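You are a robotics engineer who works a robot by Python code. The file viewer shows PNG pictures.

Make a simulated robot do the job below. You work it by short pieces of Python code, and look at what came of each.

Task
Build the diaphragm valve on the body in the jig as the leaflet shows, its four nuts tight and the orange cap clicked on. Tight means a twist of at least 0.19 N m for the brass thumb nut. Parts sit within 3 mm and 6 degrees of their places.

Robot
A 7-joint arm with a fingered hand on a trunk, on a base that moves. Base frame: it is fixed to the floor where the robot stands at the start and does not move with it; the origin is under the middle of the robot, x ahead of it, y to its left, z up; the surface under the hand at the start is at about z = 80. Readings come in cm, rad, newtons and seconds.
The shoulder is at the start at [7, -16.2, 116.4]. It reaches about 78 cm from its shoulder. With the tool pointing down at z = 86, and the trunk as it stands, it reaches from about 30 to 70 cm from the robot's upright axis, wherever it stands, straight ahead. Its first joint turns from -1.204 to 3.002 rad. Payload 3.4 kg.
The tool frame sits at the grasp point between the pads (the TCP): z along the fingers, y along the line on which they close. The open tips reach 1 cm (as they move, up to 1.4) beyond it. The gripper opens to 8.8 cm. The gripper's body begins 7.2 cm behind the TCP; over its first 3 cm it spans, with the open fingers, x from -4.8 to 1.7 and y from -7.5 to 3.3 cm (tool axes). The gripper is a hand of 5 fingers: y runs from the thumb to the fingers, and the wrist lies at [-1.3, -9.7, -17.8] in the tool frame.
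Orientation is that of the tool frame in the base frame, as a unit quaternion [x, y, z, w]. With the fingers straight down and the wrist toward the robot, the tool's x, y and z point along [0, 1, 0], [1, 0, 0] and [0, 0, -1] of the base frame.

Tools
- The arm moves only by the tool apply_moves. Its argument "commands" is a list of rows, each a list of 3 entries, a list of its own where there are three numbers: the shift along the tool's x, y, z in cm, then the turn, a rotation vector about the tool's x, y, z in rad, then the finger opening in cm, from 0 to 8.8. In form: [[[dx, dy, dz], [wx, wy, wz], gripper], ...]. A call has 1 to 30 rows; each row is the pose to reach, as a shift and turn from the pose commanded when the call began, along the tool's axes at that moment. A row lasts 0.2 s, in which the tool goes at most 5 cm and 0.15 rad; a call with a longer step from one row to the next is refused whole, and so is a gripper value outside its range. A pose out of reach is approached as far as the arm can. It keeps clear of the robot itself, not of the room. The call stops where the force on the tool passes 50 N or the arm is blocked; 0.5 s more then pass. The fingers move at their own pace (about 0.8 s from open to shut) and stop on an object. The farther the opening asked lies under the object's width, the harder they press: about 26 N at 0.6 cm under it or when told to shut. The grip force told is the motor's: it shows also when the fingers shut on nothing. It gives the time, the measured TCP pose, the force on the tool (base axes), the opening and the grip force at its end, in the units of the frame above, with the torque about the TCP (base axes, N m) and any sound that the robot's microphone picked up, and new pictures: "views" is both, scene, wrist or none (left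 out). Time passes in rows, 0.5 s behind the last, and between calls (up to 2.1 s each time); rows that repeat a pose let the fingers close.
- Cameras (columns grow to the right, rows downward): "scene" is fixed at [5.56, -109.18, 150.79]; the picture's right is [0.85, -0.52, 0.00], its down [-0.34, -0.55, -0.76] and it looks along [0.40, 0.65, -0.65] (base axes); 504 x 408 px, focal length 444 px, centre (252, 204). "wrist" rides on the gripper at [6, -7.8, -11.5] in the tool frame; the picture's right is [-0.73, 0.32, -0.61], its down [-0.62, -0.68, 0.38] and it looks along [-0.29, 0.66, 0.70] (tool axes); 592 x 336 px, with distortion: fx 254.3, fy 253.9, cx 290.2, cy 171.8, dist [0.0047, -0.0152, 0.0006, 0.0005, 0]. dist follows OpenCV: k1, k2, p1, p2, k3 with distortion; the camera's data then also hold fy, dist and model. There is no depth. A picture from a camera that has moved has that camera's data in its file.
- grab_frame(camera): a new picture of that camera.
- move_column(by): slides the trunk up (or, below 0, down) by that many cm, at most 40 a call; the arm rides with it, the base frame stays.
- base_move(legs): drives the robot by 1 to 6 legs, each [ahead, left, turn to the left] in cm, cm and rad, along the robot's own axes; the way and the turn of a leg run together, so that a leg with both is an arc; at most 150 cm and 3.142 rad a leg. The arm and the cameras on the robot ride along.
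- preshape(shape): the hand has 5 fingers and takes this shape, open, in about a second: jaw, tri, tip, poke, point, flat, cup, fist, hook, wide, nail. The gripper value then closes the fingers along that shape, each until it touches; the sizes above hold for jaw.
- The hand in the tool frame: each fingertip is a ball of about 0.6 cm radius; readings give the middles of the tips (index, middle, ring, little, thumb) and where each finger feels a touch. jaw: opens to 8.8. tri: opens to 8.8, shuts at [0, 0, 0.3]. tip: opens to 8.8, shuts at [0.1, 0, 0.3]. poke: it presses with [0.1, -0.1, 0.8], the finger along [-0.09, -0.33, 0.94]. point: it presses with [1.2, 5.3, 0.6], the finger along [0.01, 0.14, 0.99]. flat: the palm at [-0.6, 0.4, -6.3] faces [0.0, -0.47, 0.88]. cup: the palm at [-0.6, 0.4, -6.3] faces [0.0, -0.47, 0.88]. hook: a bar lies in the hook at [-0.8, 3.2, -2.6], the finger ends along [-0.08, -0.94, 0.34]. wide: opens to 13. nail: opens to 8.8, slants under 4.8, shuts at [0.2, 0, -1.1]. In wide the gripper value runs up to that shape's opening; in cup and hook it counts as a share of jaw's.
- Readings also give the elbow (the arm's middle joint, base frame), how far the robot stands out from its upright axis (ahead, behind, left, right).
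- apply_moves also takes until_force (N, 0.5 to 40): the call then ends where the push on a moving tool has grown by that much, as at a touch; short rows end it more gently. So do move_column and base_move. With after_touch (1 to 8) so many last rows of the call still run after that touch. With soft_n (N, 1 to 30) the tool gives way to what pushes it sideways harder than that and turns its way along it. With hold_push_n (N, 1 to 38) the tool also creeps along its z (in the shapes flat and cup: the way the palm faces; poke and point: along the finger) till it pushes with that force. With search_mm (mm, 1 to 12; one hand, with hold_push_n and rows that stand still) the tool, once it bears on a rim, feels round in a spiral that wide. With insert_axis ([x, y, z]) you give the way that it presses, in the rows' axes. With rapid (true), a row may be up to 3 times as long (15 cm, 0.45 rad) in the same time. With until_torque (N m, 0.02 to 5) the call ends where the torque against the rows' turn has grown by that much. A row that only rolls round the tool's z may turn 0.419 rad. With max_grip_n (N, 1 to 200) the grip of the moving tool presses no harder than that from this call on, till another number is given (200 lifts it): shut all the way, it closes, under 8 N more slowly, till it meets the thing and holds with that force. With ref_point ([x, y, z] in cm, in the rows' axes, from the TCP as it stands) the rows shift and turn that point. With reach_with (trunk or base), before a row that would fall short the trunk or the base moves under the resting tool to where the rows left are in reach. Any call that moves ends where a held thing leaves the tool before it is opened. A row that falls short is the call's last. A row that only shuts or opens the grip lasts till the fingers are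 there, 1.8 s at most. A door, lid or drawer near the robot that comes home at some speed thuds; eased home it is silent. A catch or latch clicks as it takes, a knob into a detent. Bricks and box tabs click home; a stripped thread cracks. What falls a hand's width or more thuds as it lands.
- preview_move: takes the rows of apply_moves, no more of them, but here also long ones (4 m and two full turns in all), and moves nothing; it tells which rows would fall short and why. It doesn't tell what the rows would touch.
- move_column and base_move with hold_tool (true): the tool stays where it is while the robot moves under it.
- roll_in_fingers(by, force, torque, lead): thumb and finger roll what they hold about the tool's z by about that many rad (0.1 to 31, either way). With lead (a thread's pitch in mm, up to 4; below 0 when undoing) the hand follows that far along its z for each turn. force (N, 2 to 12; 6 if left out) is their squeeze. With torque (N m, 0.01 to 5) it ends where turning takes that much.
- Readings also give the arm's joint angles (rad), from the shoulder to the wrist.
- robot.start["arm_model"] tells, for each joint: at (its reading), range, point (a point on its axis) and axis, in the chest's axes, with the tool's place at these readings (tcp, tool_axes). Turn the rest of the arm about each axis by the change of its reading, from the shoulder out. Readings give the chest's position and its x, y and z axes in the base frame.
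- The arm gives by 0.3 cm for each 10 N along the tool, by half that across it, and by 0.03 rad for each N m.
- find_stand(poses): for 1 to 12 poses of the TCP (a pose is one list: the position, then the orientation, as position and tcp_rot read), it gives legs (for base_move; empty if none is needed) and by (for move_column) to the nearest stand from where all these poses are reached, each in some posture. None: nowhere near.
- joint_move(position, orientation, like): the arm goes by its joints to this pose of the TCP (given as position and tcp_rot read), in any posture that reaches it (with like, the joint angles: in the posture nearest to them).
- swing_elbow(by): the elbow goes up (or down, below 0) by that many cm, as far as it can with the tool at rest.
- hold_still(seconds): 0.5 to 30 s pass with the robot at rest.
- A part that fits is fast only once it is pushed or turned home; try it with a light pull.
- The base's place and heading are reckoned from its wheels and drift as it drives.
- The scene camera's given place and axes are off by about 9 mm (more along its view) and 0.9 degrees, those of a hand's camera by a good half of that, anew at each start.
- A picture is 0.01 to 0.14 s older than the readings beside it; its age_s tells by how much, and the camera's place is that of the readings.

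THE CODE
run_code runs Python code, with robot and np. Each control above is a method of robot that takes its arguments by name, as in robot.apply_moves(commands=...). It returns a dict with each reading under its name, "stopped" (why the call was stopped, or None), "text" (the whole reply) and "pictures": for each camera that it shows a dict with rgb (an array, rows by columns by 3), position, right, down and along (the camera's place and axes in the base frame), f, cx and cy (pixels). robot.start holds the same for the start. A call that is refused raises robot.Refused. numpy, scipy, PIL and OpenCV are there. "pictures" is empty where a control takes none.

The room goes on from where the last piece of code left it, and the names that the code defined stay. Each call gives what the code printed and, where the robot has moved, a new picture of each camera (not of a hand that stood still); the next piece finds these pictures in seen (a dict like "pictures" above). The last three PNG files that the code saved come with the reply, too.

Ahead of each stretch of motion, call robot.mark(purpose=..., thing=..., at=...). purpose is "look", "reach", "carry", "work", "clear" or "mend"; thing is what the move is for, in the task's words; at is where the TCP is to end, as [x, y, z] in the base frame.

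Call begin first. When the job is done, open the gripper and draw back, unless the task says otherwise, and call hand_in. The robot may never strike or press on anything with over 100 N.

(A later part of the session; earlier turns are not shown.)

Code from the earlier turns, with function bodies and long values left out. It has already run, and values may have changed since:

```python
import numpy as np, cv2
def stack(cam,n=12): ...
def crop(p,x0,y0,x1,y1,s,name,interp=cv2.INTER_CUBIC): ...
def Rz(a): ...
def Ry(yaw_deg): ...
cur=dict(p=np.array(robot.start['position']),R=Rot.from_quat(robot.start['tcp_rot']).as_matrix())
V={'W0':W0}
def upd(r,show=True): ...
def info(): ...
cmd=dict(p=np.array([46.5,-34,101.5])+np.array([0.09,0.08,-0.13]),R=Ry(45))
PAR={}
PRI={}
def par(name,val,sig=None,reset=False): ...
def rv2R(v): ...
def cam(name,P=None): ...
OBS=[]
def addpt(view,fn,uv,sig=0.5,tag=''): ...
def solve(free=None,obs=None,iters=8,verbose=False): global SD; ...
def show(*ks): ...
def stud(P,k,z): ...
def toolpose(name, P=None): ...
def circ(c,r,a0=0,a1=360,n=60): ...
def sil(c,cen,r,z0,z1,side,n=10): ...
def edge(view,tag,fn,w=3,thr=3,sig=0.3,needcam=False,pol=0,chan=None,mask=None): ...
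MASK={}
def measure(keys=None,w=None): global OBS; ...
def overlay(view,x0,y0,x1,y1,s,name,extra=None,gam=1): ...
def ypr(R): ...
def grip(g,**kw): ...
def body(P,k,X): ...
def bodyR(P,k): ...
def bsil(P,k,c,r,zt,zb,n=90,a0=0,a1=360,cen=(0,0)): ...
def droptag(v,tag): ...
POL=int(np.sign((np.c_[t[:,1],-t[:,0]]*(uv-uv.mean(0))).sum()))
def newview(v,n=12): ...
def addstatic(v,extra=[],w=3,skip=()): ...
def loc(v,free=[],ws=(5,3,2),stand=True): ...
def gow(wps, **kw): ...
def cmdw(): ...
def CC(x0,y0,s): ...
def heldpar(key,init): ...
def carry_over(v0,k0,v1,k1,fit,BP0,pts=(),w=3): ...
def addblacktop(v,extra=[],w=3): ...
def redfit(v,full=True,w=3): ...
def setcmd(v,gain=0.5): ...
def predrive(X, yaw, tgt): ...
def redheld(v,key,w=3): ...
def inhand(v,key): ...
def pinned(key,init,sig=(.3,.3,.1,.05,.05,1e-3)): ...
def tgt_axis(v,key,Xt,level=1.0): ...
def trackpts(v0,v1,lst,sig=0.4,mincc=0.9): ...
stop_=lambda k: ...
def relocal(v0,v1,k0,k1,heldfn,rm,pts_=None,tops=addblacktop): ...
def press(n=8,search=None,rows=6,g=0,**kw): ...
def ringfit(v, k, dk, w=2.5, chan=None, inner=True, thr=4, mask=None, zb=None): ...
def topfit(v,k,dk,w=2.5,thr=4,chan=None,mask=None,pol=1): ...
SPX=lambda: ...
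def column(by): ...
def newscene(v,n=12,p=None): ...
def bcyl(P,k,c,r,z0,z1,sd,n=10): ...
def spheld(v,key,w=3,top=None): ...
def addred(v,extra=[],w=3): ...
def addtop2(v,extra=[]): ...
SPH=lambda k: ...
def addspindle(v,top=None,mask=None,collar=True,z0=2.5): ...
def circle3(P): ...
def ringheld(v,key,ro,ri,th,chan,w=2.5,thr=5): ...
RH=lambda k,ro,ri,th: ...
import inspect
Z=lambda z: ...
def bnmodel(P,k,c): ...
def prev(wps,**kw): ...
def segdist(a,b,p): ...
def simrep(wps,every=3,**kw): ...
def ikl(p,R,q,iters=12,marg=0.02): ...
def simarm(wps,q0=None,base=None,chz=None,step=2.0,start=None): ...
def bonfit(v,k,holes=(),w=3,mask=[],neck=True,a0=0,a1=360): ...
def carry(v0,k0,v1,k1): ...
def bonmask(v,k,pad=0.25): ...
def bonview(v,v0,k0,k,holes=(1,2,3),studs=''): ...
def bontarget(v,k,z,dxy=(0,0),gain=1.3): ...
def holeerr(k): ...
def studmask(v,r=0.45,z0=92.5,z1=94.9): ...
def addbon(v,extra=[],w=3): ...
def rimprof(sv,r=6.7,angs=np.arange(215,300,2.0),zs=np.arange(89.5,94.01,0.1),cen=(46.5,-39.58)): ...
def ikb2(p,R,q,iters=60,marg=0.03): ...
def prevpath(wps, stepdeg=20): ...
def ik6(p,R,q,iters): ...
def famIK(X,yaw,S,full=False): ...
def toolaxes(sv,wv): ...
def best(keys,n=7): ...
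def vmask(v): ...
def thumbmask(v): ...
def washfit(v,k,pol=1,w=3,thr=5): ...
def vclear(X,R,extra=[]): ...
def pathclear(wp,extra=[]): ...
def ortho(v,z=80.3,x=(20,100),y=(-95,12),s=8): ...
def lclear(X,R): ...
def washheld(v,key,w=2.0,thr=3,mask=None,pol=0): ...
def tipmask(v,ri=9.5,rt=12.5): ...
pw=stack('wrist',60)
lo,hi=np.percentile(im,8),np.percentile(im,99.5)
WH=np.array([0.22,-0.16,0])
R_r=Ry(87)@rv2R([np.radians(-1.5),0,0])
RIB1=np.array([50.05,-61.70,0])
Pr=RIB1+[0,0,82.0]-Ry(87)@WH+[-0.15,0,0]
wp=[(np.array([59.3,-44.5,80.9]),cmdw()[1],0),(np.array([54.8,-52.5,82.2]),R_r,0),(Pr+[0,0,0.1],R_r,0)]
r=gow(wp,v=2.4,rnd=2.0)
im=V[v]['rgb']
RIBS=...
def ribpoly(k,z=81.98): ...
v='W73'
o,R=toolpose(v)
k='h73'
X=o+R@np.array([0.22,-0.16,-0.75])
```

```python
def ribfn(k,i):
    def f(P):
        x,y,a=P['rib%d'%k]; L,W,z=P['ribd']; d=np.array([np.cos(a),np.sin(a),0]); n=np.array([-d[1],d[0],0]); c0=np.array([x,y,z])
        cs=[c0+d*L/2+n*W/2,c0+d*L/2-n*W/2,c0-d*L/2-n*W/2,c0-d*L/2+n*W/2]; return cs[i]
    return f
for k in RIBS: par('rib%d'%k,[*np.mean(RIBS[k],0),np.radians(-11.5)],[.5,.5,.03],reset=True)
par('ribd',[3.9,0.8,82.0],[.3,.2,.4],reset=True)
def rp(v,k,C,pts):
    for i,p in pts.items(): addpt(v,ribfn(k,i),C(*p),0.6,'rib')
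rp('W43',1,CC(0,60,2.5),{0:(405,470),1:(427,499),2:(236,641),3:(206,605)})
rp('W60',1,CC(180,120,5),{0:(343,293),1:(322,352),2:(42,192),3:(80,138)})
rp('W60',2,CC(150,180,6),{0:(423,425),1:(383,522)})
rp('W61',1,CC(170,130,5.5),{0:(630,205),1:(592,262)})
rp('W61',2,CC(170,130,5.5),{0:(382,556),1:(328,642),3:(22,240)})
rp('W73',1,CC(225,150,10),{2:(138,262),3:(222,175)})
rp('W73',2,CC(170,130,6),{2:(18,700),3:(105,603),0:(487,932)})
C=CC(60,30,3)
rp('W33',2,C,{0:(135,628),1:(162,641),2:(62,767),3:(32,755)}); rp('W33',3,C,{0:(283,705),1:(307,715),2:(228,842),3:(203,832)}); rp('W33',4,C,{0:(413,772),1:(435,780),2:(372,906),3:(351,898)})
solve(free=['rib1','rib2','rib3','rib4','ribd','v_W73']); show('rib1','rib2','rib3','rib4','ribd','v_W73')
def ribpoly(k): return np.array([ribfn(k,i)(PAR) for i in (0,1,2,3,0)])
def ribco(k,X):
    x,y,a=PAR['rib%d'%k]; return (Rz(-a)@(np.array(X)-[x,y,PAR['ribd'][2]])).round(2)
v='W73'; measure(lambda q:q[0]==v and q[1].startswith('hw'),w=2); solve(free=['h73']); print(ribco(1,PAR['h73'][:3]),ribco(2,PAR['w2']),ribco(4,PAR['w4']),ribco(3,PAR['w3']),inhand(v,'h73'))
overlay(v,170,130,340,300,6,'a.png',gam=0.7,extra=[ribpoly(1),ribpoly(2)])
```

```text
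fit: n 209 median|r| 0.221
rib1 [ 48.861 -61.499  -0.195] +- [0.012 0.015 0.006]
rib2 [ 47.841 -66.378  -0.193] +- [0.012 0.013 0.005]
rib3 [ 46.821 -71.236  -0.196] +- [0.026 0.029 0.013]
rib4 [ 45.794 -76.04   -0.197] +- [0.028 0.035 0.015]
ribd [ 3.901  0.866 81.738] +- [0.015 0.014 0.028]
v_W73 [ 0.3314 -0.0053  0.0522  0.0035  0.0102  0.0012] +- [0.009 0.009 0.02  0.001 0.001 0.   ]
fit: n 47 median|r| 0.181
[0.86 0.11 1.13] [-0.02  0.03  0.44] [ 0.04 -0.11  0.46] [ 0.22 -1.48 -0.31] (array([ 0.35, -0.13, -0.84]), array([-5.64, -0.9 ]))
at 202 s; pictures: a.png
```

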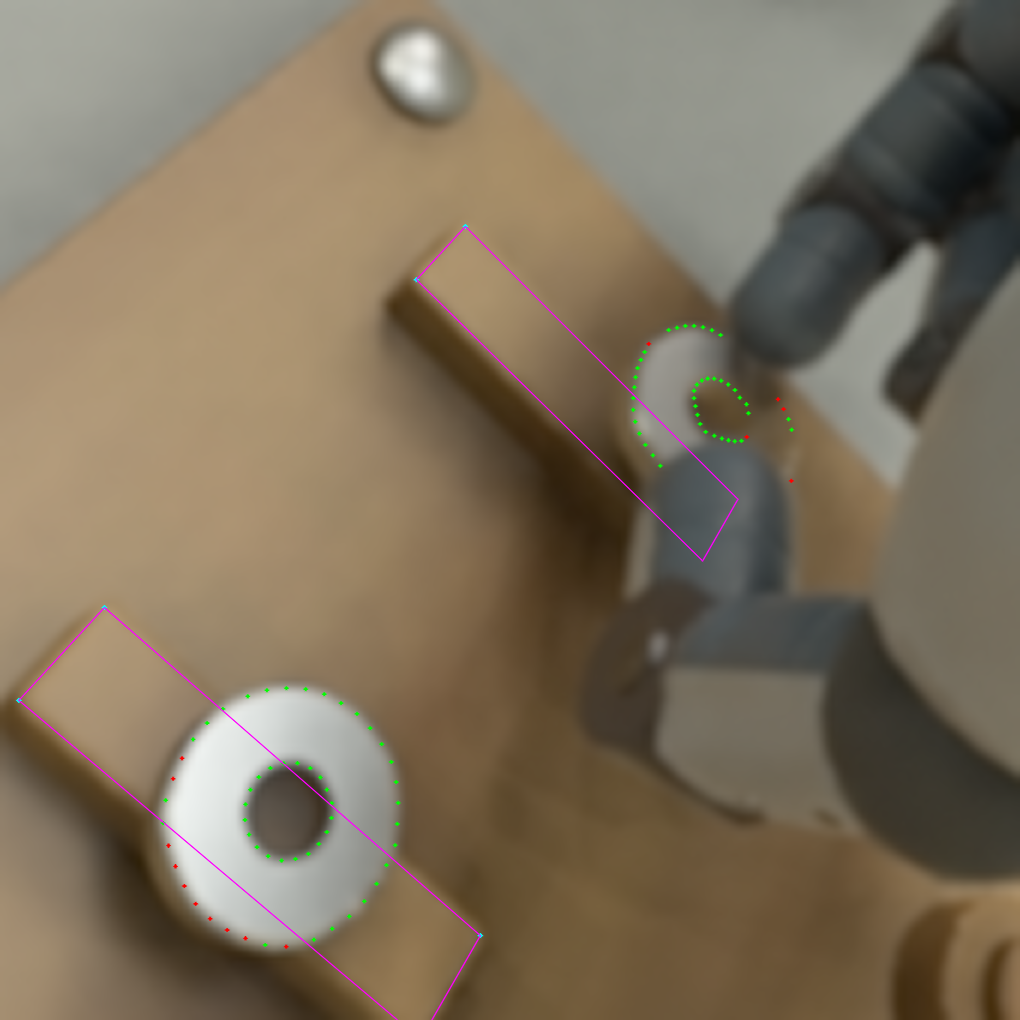

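```python
pc,Rc=cmdw()
r=gow([(pc+[-0.02,-0.11,-0.73],Rc,0)],v=0.3,rnd=1.0); print(r['fingertips'])
r=grip(2.5); print(r['fingertips'])
newview('W74'); v='W74'; MASK[v]=tipmask(v); PAR['v_W74'][:]=PAR['v_W73']
overlay(v,225,150,325,250,10,'a.png',gam=0.7,extra=[ribpoly(1)])
```

```text
t 203.4 p [50.21, -61.71, 81.42] ypr [86.79 -1.49  0.16] F [0.7, 0.0, 0.6] M [0.0, -0.01, 0.01] g 1.15 2.3 stop None
    touch : [[0.12, 0.7, -0.49], None, None, None, [0.07, -1.0, -0.52]]
    joints allow a turn about the tool's z of : [0.524, -2.443]
[[0.21, 1.09, -0.99], [-0.67, -0.29, -4.37], [-2.15, -0.53, -5.05], [-2.96, -0.55, -5.57], [0.2, -1.41, -1.25]]
t 204.7 p [50.19, -61.72, 81.39] ypr [86.79 -1.49  0.16] F [-0.6, -0.9, 0.0] M [0.03, 0.03, 0.01] g 2.57 0.1 stop None
    mean force : [0.01, 0.25, 0.41]
    joints allow a turn about the tool's z of : [0.524, -2.443]
[[0.26, 1.91, -1.05], [-0.73, -0.34, -3.99], [-2.1, -0.54, -4.65], [-3.15, -0.6, -5.31], [0.25, -2.04, -1.22]]
at 205 s; pictures: scene, wrist, a.png
```

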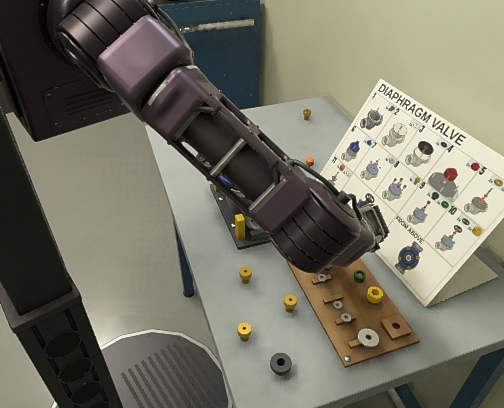

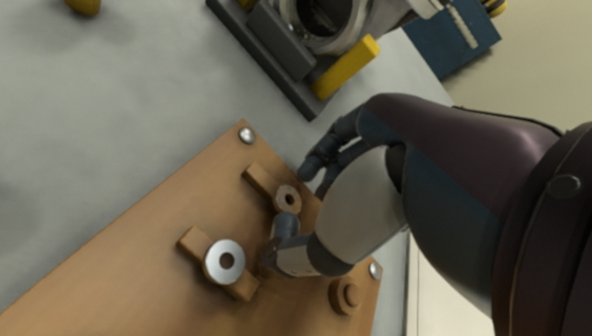

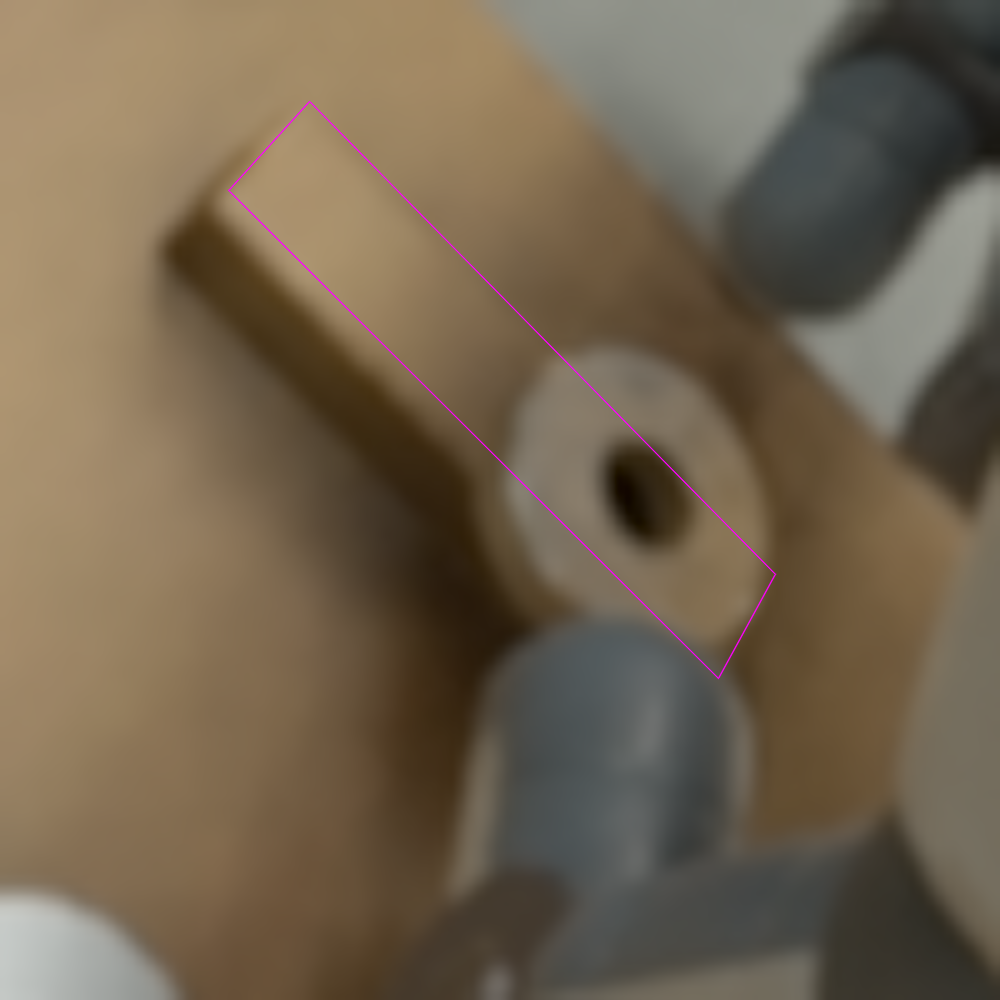

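```python
v='W74'; PRI['v_W74']=(PAR['v_W73'].copy(),np.array([.1,.1,.07,.002,.002,.002]))
WT=0.33
def washfit(v,k,w=3,thr=4,chan=[-1,0,1.0]):
    edge(v,k+'_o',lambda P:circ(P[k],P['wad'][0],n=36),w=w,thr=thr,chan=chan,pol=-POL)
    edge(v,k+'_i',lambda P:circ(P[k],P['wad'][1],n=20),w=w*0.7,thr=thr,chan=[0,0,1],pol=POL)
par('w1c',[49.7,-61.68,82.15],[.5,.5,.03],reset=True)
washfit(v,'w2'); washfit(v,'w1c',thr=3); addstatic(v,vmask(v)); loc(v,['w1c'],stand=False,ws=(3,2,1.5))
o,R=toolpose(v); wt=R.T@(PAR['w1c']-o); print(o,wt,ribco(1,PAR['w1c']))
overlay(v,255,160,325,240,12,'a.png',gam=0.7)
```

```text
fit: n 112 median|r| 0.269
fit: n 118 median|r| 0.211
fit: n 116 median|r| 0.208
v_W74 [0.3571 0.0062 0.1048 0.0055 0.0093 0.0042] +- [0.008 0.009 0.028 0.001 0.001 0.001]
w1c [ 49.702 -61.746  82.15 ] +- [0.016 0.025 0.028]
[ 50.08556266 -61.49437755  81.26017969] [ 0.37893431 -0.24715978 -0.89316597] [ 0.87 -0.08  0.41]
at 205 s; pictures: a.png
```

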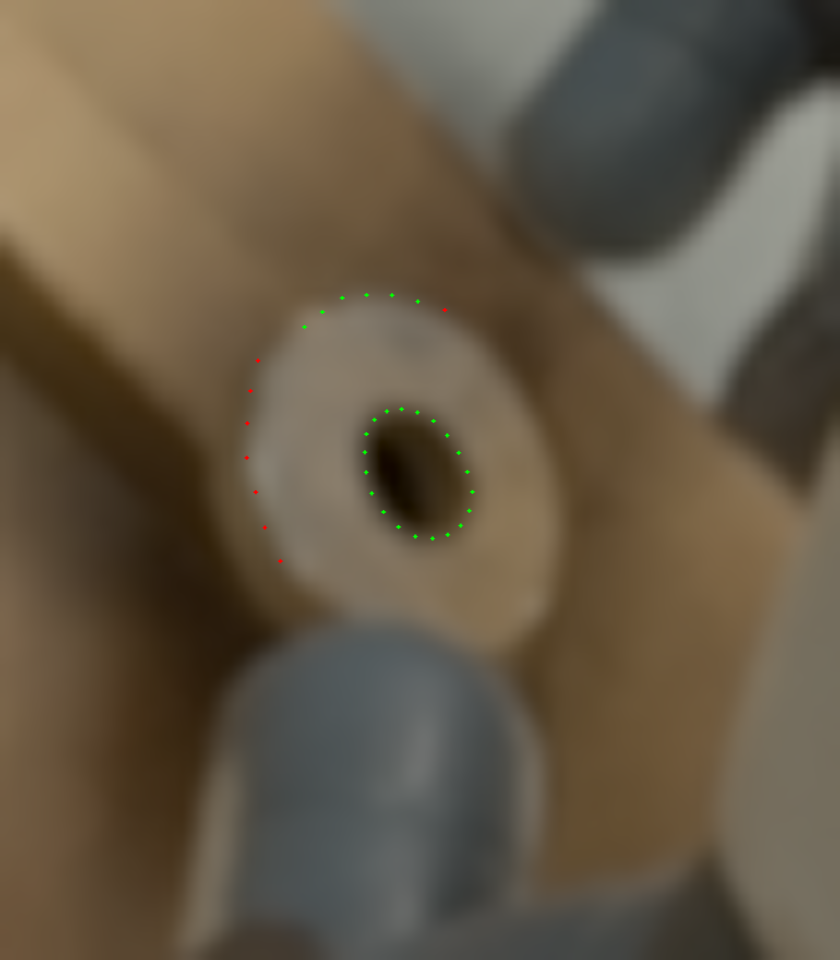

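```python
pc,Rc=cmdw()
r=gow([(pc+Rc@np.array([0.11,-0.05,0])+[0,0,-0.40],Rc,2.5)],v=0.25,rnd=1.0,until_force=2.5)
r=grip(0,max_grip_n=3); print(r['fingertips'])
newview('W75'); im=V['W75']['rgb']; crop(255*(im/255)**0.7,255,160,325,240,12,'a.png')
```

```text
t 205.8 p [50.14, -61.76, 80.79] ypr [86.79 -1.49  0.16] F [-0.2, -0.4, -0.1] M [0.01, -0.01, 0.03] g 2.57 0.0 stop None
    joints allow a turn about the tool's z of : [0.524, -2.443]
t 207.0 p [50.16, -61.73, 80.8] ypr [86.79 -1.49  0.16] F [0.4, 0.0, -0.3] M [-0.05, 0.04, 0.0] g 1.33 2.8 stop None
    mean force : [0.04, -0.27, 0.05]
    touch : [[0.3, 0.63, -1.0], None, None, None, [0.28, -1.0, -1.06]]
    joints allow a turn about the tool's z of : [0.524, -2.443]
[[0.23, 1.08, -1.01], [-0.78, -0.28, -4.15], [-2.09, -0.6, -4.99], [-2.93, -0.68, -5.38], [0.23, -1.48, -1.19]]
at 207 s; pictures: scene, wrist, a.png
```

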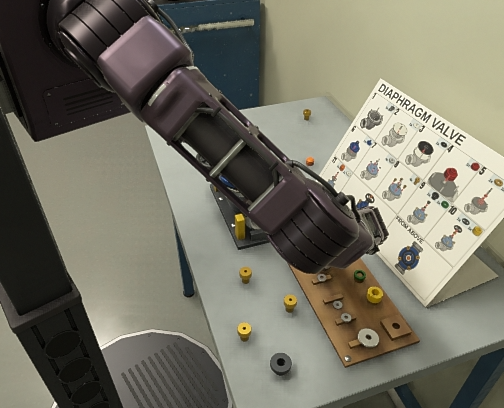

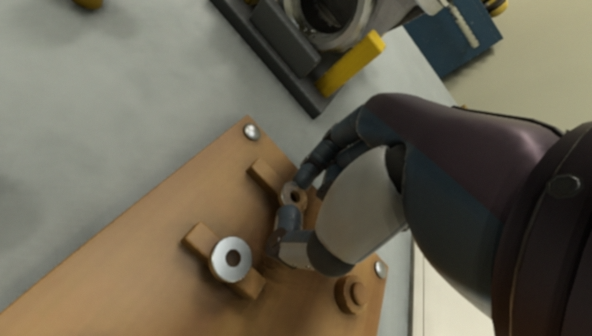

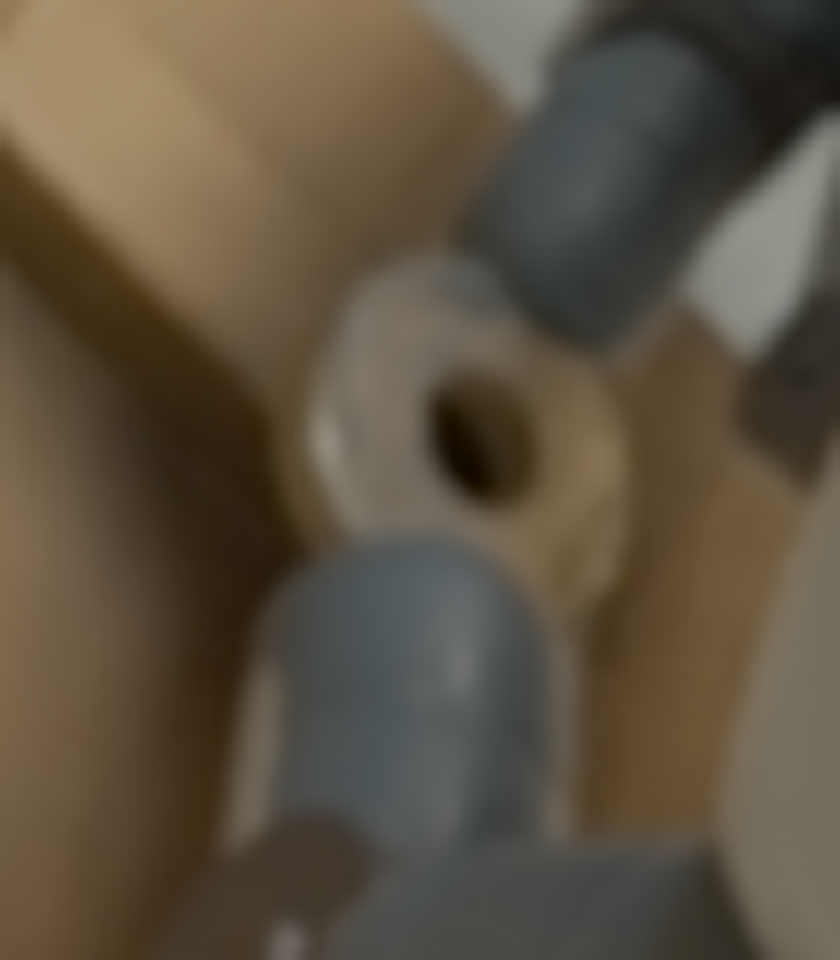

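```python
WH=np.array([0.27,-0.18,-0.9])
def yawto(R,yaw): return Rz(np.radians(yaw-ypr(R)[0]))@R
pc,Rc=cmdw(); R_s=yawto(Rc,115); Ps=stop_('B')(PAR)+[0,0,0.9]-R_s@WH
wp=[(pc+[0,0,2.4],Rc,0),(np.array([55.5,-53,93.5]),yawto(Rc,97),0),(np.array([56,-40.5,97]),yawto(Rc,112),0),(Ps+[0.7,-0.3,1.2],R_s,0),(Ps,R_s,0)]
pathclear(wp)
robot.mark(purpose='carry',thing='washer',at=[float(x) for x in Ps-[0,0,1.6]])
r=gow(wp,v=[0.9,3.0,3.0,2.0,1.0],rnd=1.6); info()
newview('W76'); v='W76'; MASK[v]=thumbmask(v); crop(V[v],240,160,330,250,10,'a.png')
```

```text
clear [(11.2, 7), (6.2, 7), (4.1, 5), (2.6, 0), (1.6, 0)] elbow 29.5 fore 13.8
t 210.8 p [51.71, -35.94, 94.55] ypr [114.96  -1.37  -0.19] F [-0.6, 0.0, -0.4] M [-0.01, 0.01, -0.02] g 1.06 3.1 stop None
    touch : [[0.21, 0.5, -0.89], None, None, None, [-0.06, -1.09, -0.51]]
    joints allow a turn about the tool's z of : [1.571, -2.094]
    shape nail
    fingertips [[0.33, 0.9, -1.16], [-0.81, -0.32, -4.56], [-2.08, -0.35, -5.11], [-3.1, -0.6, -5.55], [0.22, -1.33, -1.16]]
    joint angles [0.958, 0.48, -1.34, 1.538, 1.607, -1.089, -1.051]
    elbow [43.57, -66.78, 116.11]
    robot x, y, heading [10.04, -41.93, 0.102]
    chest position [9.99, -42.43, 131.86]
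at 211 s; pictures: scene, wrist, a.png
```

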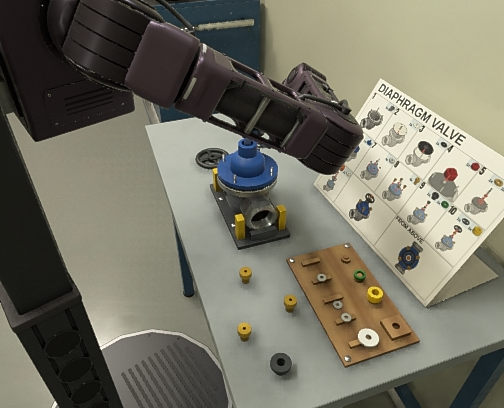

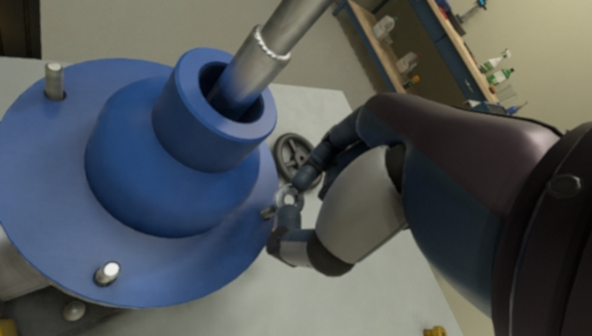

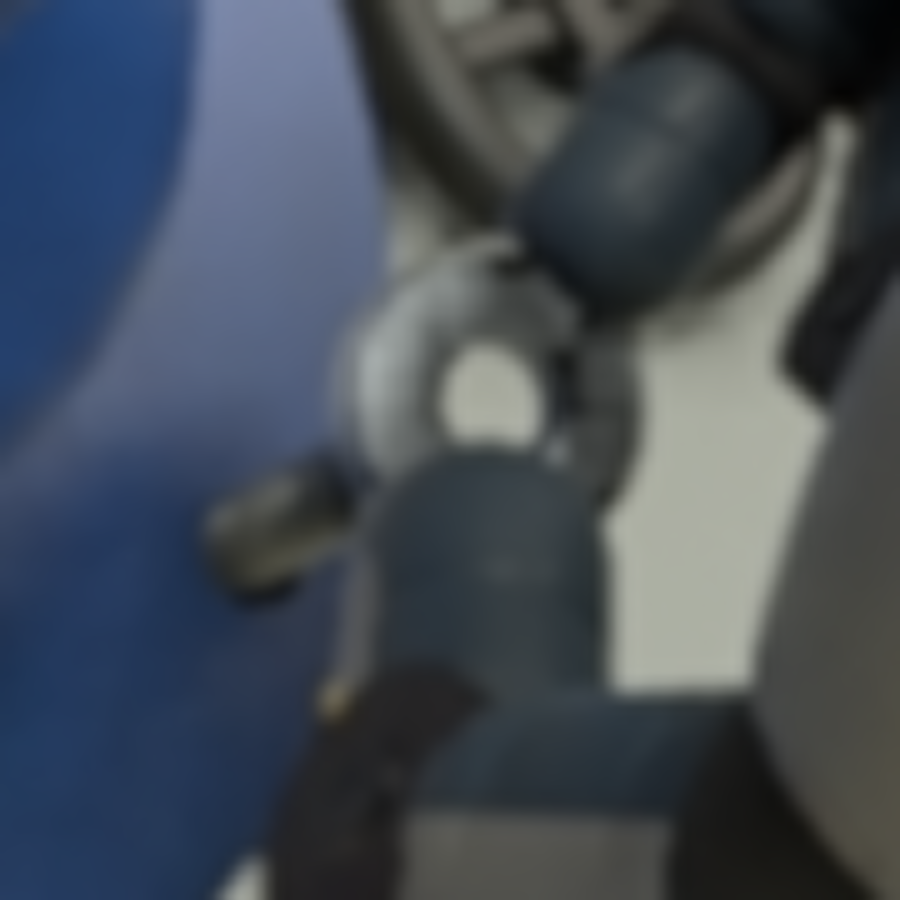

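```python
v='W76'
def addstuds(v,ks,extra=None,zt=94.6):
    for k in ks:
        for sd in (1,-1): edge(v,'stud%s%d'%(k,sd),(lambda P,c,k=k,sd=sd:sil(c,stud(P,k,0),0.3,93.3,zt,sd,8)),needcam=True,w=2,thr=5,chan=[1,0,-1],pol=0,mask=extra)
PRI['v_'+v]=(np.zeros(6),np.array([.15,.15,.08,.003,.003,.003]))
wm=[np.array([(270,180),(308,180),(308,215),(270,215)])]
addbon(v,wm); addstuds(v,'CD'); addstuds(v,'B',wm,94.2); loc(v,stand=False,ws=(4,3,2))
o,R=toolpose(v); print(o,ypr(R))
overlay(v,0,30,330,320,3.2,'a.png',extra=[circ(stop_(s)(PAR),0.21,0,359) for s in 'BCD'])
pw=stack('wrist',50); im=pw['rgb'][175:230,255:315].astype(float); crop(255*(im/200)**0.7,0,0,60,55,17,'b.png',interp=cv2.INTER_LANCZOS4)
```

```text
fit: n 80 median|r| 0.29
fit: n 89 median|r| 0.323
fit: n 87 median|r| 0.325
v_W76 [ 0.2443  0.0823  0.0614 -0.0054  0.0104 -0.0024] +- [0.013 0.015 0.01  0.001 0.001 0.001]
[ 51.48308037 -35.89698224  94.56727256] [114.66  -1.33   0.61]
at 211 s; pictures: a.png, b.png
```

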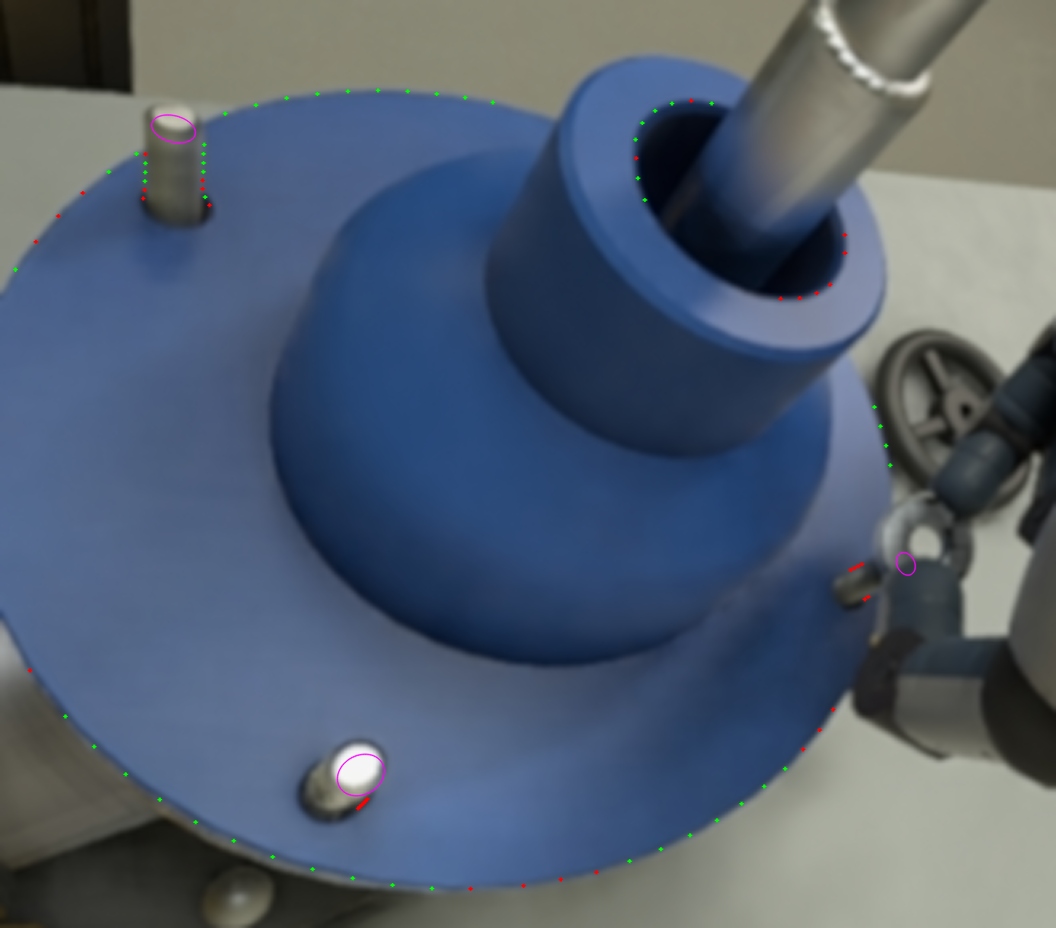

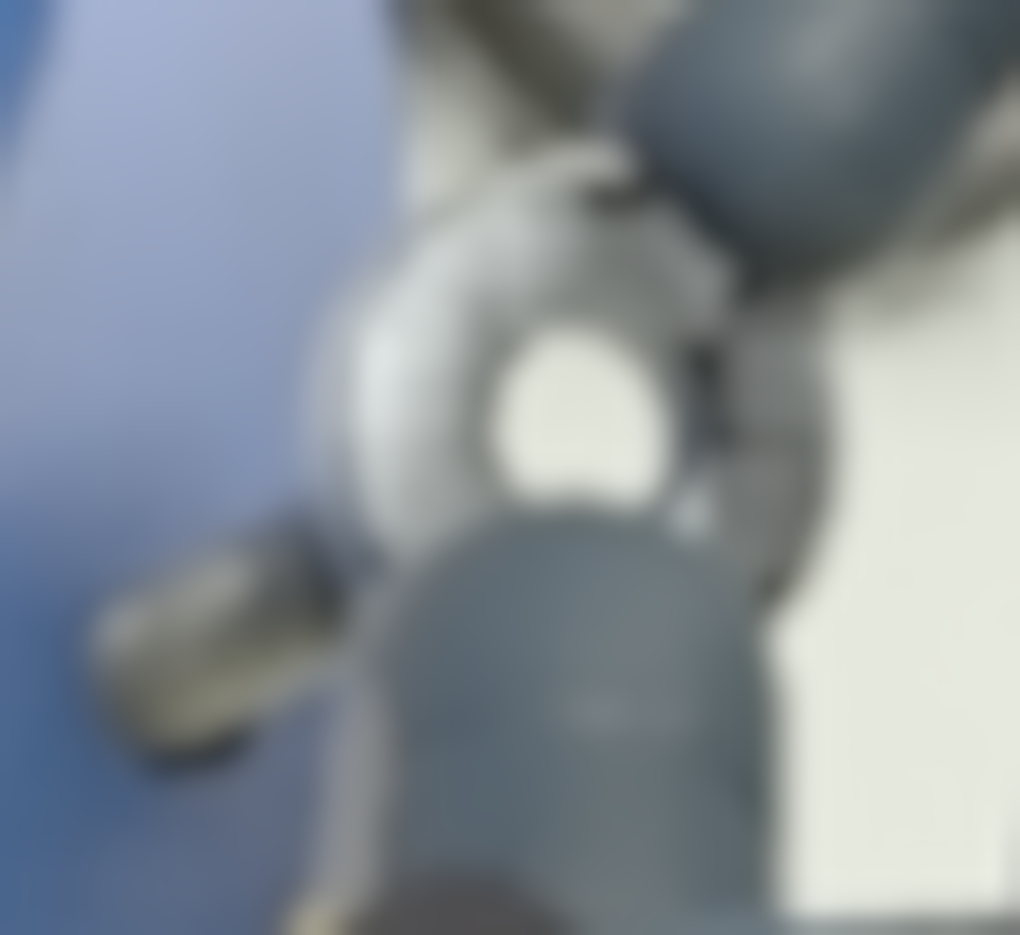

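```python
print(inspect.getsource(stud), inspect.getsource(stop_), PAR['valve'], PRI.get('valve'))
# own local model of the studs: centre, angle, top height, tip radius, shaft radius
par('sv',[PAR['valve'][0],PAR['valve'][1],PAR['valve'][2],5.88,94.8,0.22,0.3],[.2,.2,.02,.05,.3,.05,.02],reset=True)
SI={'B':0,'A':1,'D':2,'C':3}
def ST(P,k,dz=0): s=P['sv']; a=s[2]+SI[k]*np.pi/2; return np.array([s[0]+s[3]*np.cos(a),s[1]+s[3]*np.sin(a),s[4]+dz])
def addstuds(v,ks,extra=None,zt=-0.2,zb=93.35,top=True):
    for k in ks:
        for sd in (1,-1): edge(v,'stud%s%d'%(k,sd),(lambda P,c,k=k,sd=sd:sil(c,ST(P,k),P['sv'][6],zb,P['sv'][4]+zt,sd,8)),needcam=True,w=2,thr=6,chan=[1,0,-1],pol=0,mask=extra)
def sttop(v,k,uv,sig=0.35): addpt(v,(lambda P,k=k:ST(P,k)),uv,sig,'st')
droptag('W58','man')
C=CC(90,100,4); sttop('W58','A',C(466,209)); sttop('W58','D',C(308,709)); sttop('W58','C',C(767,797),0.6)
C=CC(0,0,3.2); sttop('W63','A',C(438,120)); sttop('W63','D',C(314,526)); sttop('W63','C',C(829,632),0.6)
C=CC(0,0,2.6); sttop('W64','C',C(160,271)); sttop('W64','B',C(548,274))
C=CC(0,30,3.2); sttop('W76','D',C(172,117)); sttop('W76','C',C(358,766))
addstuds('W58','ADC'); addstuds('W63','ADC'); addstuds('W64','CB'); addstuds('W76','CD'); addstuds('W76','B',wm,-0.8)
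VS=['W58','W59','W63','W64','W76']
for vv in VS: PRI['v_'+vv]=(np.zeros(6),np.array([.15,.15,.08,.003,.003,.003]))
PRI['bnd']=(PAR['bnd'].copy(),np.array([.1,.1,.1,.3,.1,.1])); PRI['bo']=(PAR['bo'].copy(),np.array([.2,.2,.3,.003,.003,.001]))
keep=[o_ for o_ in OBS if o_['view'] not in VS]
for w in (3,2,2):
    measure(lambda k:k[0] in VS and not k[1].startswith('w1b'),w=w); solve(free=['sv','bo','bnd']+['v_'+x for x in VS],obs=[o_ for o_ in OBS if o_['view'] in VS])
show('sv','bo','bnd',*['v_'+x for x in VS])
overlay('W76',0,30,330,320,3.2,'a.png',extra=[circ(ST(PAR,s),0.21,0,359) for s in 'BCD']+[bnmodel(PAR,'bo',cam('W76'))[2]])
overlay('W63',0,0,300,336,3.2,'b.png',extra=[circ(ST(PAR,s),0.21,0,359) for s in 'ACD']+[bnmodel(PAR,'bo',cam('W63'))[2]])
```

```text
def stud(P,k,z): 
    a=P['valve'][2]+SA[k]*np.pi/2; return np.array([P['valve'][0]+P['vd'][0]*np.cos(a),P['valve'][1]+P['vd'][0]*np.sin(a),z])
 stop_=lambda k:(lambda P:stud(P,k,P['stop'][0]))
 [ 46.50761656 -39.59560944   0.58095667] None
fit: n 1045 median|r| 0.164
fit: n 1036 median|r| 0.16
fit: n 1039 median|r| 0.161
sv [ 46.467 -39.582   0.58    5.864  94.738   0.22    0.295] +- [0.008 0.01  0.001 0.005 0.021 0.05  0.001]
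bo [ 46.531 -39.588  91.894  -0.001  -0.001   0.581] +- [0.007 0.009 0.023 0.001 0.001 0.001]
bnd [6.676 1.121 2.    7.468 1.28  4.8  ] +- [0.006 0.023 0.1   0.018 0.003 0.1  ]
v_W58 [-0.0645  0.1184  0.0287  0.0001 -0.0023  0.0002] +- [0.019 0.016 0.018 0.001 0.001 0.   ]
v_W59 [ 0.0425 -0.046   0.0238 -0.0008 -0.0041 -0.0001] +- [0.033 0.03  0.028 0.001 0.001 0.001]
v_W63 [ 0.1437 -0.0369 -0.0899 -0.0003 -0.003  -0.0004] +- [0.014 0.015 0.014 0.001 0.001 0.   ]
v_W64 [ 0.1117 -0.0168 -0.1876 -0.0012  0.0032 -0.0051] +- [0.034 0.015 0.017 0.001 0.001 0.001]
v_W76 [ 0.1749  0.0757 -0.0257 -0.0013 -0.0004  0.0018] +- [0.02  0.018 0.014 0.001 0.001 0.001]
at 211 s; pictures: a.png, b.png
```

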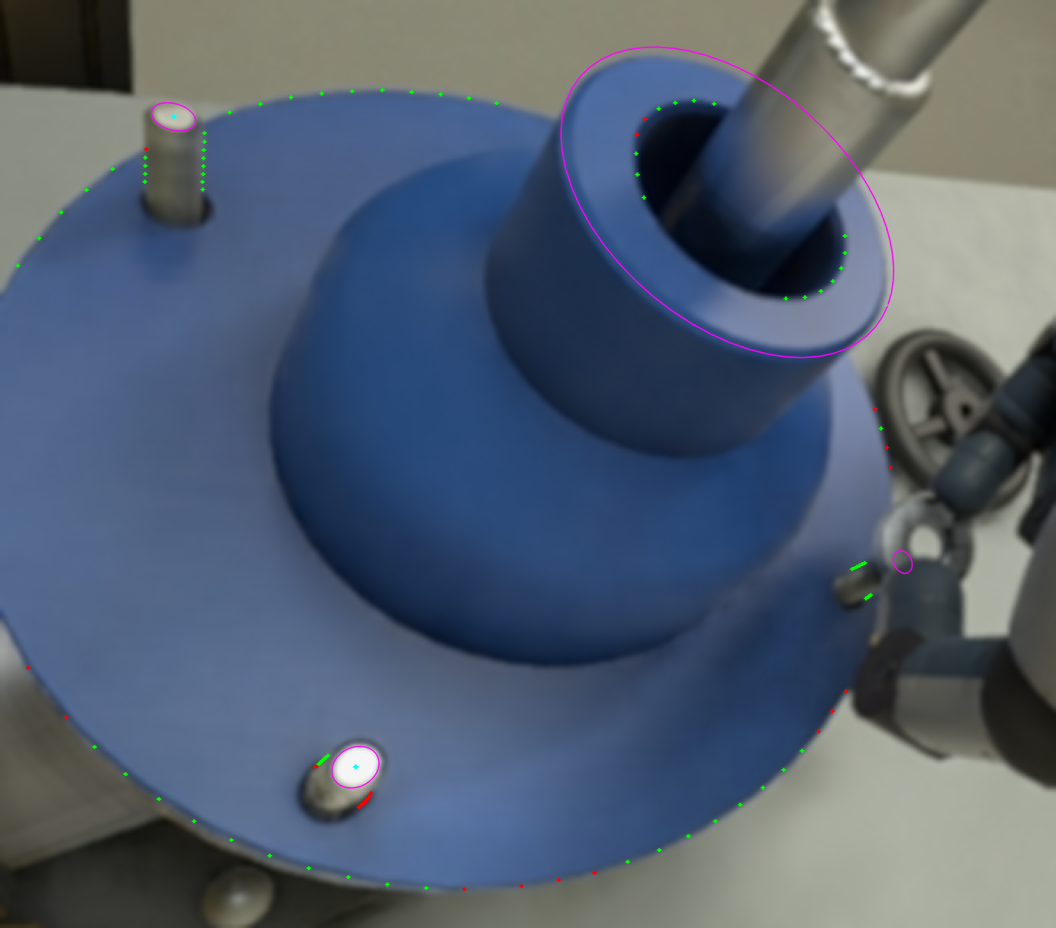

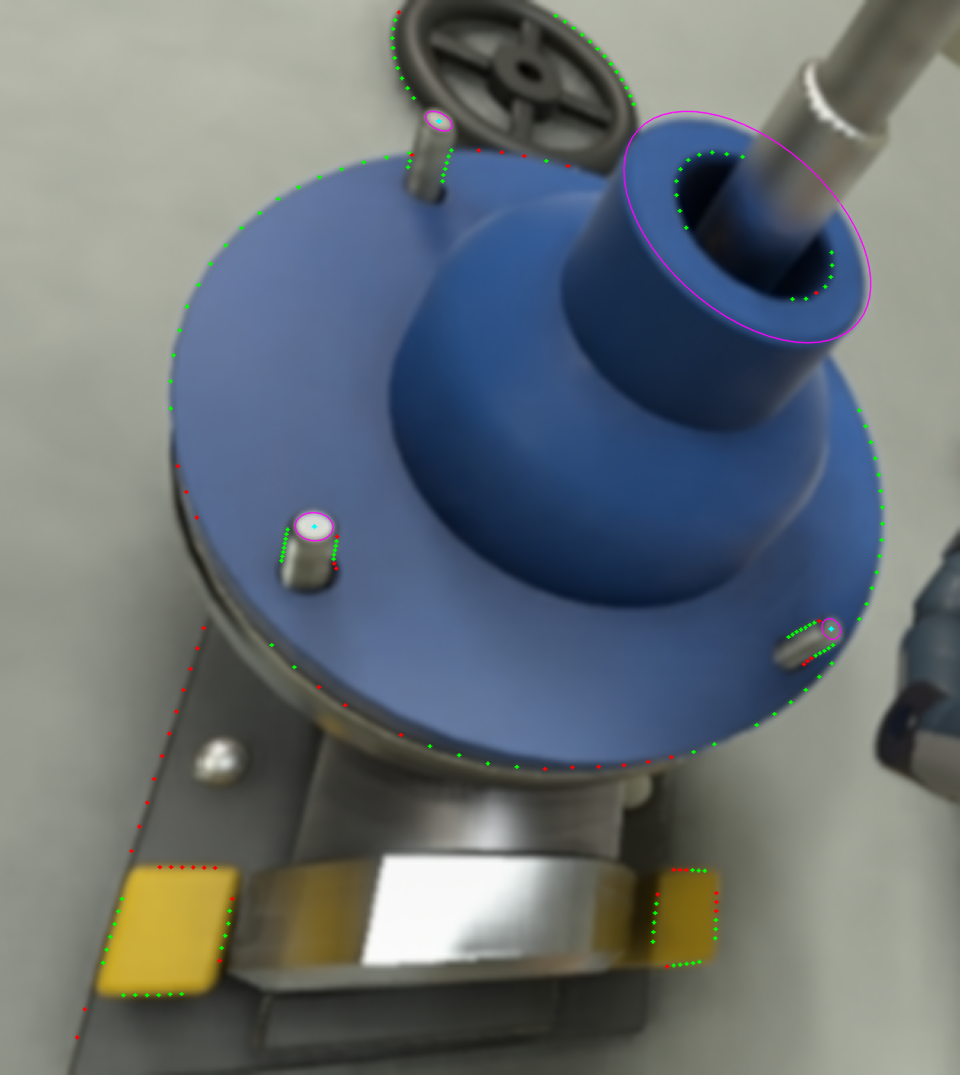

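```python
par('wt',[0.3],[0.05])
def bthru(P,k,c,r,t,n=28):
    o=bodyR(P,k).T@(c['position']-P[k][:3]); X=circ([0,0,0],r,0,360,n); far=(X[:,:2]*(o[:2]-X[:,:2])).sum(1)<0; X[far,2]=-t; return body(P,k,X)
def washheld(v,key,opol=0,ipol=0,w=2.0,thr=5,mask=None,ochan=None,ichan=None):
    edge(v,'hw_o',lambda P,c:bsil(P,key,c,P['wad'][0],-0.02,-P['wt'][0]+0.02,n=48),needcam=True,w=w,thr=thr,mask=mask,pol=opol,chan=ochan)
    edge(v,'hw_i',lambda P,c:bthru(P,key,c,P['wad'][1],P['wt'][0]),needcam=True,w=w,thr=thr,pol=ipol,mask=mask,chan=ichan)
def washmodel(k): 
    t=PAR['wt'][0]; return [body(PAR,k,circ([0,0,z],r_,0,359)) for z in (0,-t) for r_ in PAR['wad']]
def washinit(v,k,T_,tilty=0,sig=(.15,.15,.1,.06,.25,.01)):
    o,R=toolpose(v); T_=np.array(T_); ax=T_[0]-T_[1]; ax/=np.linalg.norm(ax); n=np.cross(ax,[1,0,0]); n/=np.linalg.norm(n); n*=-np.sign(n[2]); n=rv2R(ax*tilty)@n
    nw=R@n; rv=np.cross([0,0,1],nw); rv*=np.arcsin(np.linalg.norm(rv))/(np.linalg.norm(rv)+1e-9); X=o+R@(T_.mean(0)+0.13*n)
    par(k,[*X,rv[0],rv[1],0],[sig[0],sig[1],sig[2],sig[4],sig[4],.01],reset=True)
v='W76'; k='h76'; T_=[t for t in cur['r']['touch'] if t is not None]
MASK[v]=tipmask(v,9,11.5); washinit(v,k,T_,np.radians(-10)); print(PAR[k])
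C=CC(255,175,17)
addpt(v,lambda P:body(P,'h76',[0,0,-0.15]),C(580,428),0.5,'man'); solve(free=[k]); droptag(v,'man')
washheld(v,k,ipol=-POL,thr=8,mask=[np.array([(279,175),(300,175),(300,188),(279,191)])])
for w in (2.5,2,1.5): measure(lambda q:q[0]==v and q[1].startswith('hw'),w=w); solve(free=[k])
show(k); o,R=toolpose(v); print(inhand(v,k),'normal in tool',(R.T@bodyR(PAR,k)[:,2]).round(2),'mid',(R.T@(body(PAR,k,[0,0,-0.15])-o)).round(2),'stud in tool',(R.T@(ST(PAR,'B')-o)).round(2))
overlay(v,255,175,315,230,17,'a.png',gam=0.7,extra=washmodel(k)+[circ(ST(PAR,'B'),0.21,0,359),circ(ST(PAR,'B',-1.73),0.34,0,359)])
```

```text
[ 51.55162237 -36.20474222  95.35770688   0.33041327  -0.03988179   0.        ]
fit: n 2 median|r| 0.099
fit: n 44 median|r| 0.227
fit: n 44 median|r| 0.185
fit: n 38 median|r| 0.13
h76 [ 51.323 -36.137  95.285   0.488  -0.014   0.   ] +- [0.011 0.061 0.064 0.029 0.035 0.01 ]
(array([ 0.28, -0.17, -0.75]), array([27.96, -0.81])) normal in tool [ 0.21 -0.4  -0.89] mid [ 0.24 -0.11 -0.61] stud in tool [ 0.33 -0.42 -0.21]
at 211 s; pictures: a.png
```

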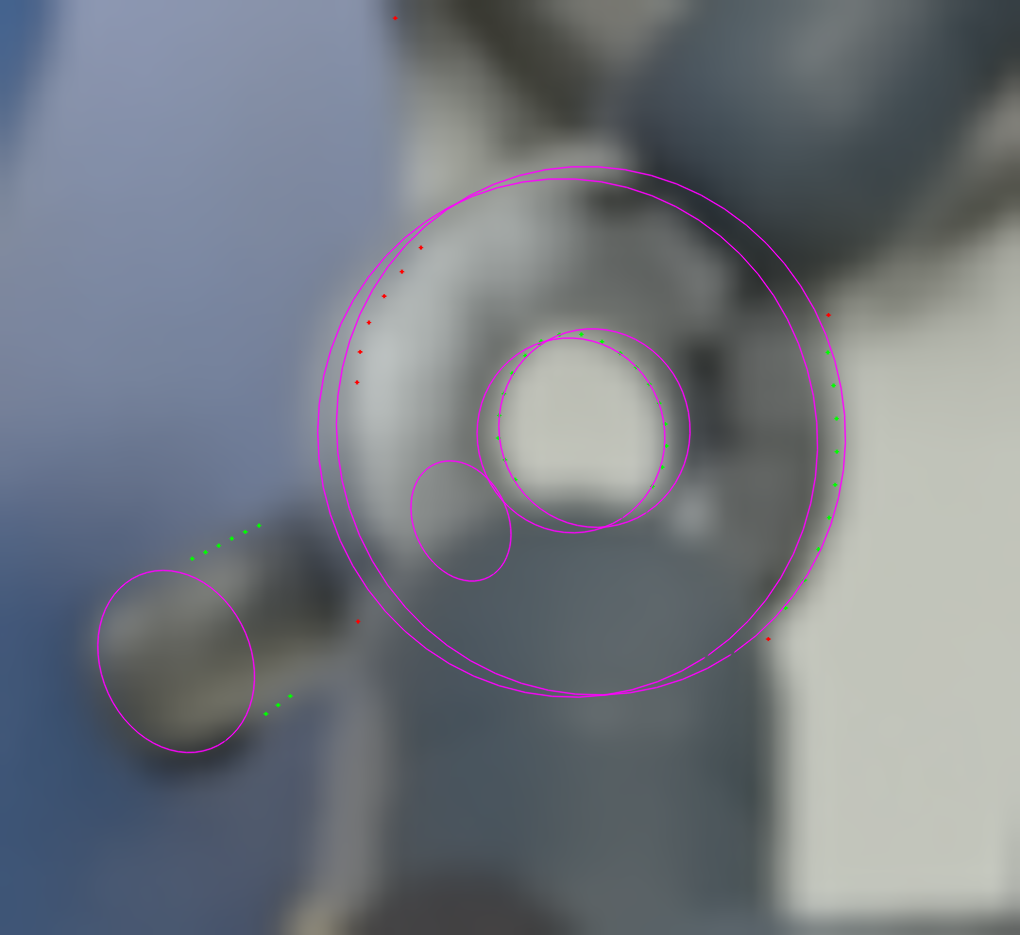

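```python
rows=[[[0.05,-0.2,-0.06],[0,0,0],0],[[0.08,-0.31,-0.06],[0,0,0],0],[[0.08,-0.31,0.1],[0,0,0],0],[[0.08,-0.31,0.4],[0,0,0],0],[[0.08,-0.31,0.72],[0,0,0],0]]
def relrows(rows,**kw):
    r=upd(robot.apply_moves(commands=rows,**kw)); d,w,g=rows[-1]
    if r['stopped'] or 'hold_push_n' in kw: cmd['p']=cur['p'].copy()
    else: cmd['p']=cmd['p']+cmd['R']@np.array(d,float)
    cmd['R']=cmd['R']@rv2R(w); cur['g']=g; return r
r=relrows(rows,max_grip_n=1.5); print(r['fingertips'])
newview('W77',30); v='W77'; MASK[v]=thumbmask(v); im=V[v]['rgb'][170:230,255:315].astype(float); crop(255*(im/200)**0.7,0,0,60,60,16,'a.png',interp=cv2.INTER_LANCZOS4)
```

```text
t 212.3 p [51.83, -36.49, 93.95] ypr [114.96  -1.5   -0.1 ] F [0.8, 0.0, 1.2] M [0.01, 0.01, -0.01] g 1.05 0.9 stop None
    touch : [[0.21, 0.64, -0.82], None, None, None, [0.04, -1.0, -0.51]]
    joints allow a turn about the tool's z of : [1.571, -2.094]
[[0.34, 1.08, -1.05], [-0.84, -0.39, -4.26], [-2.13, -0.46, -4.89], [-3.12, -0.71, -5.44], [0.22, -1.33, -1.16]]
at 212 s; pictures: scene, wrist, a.png
```

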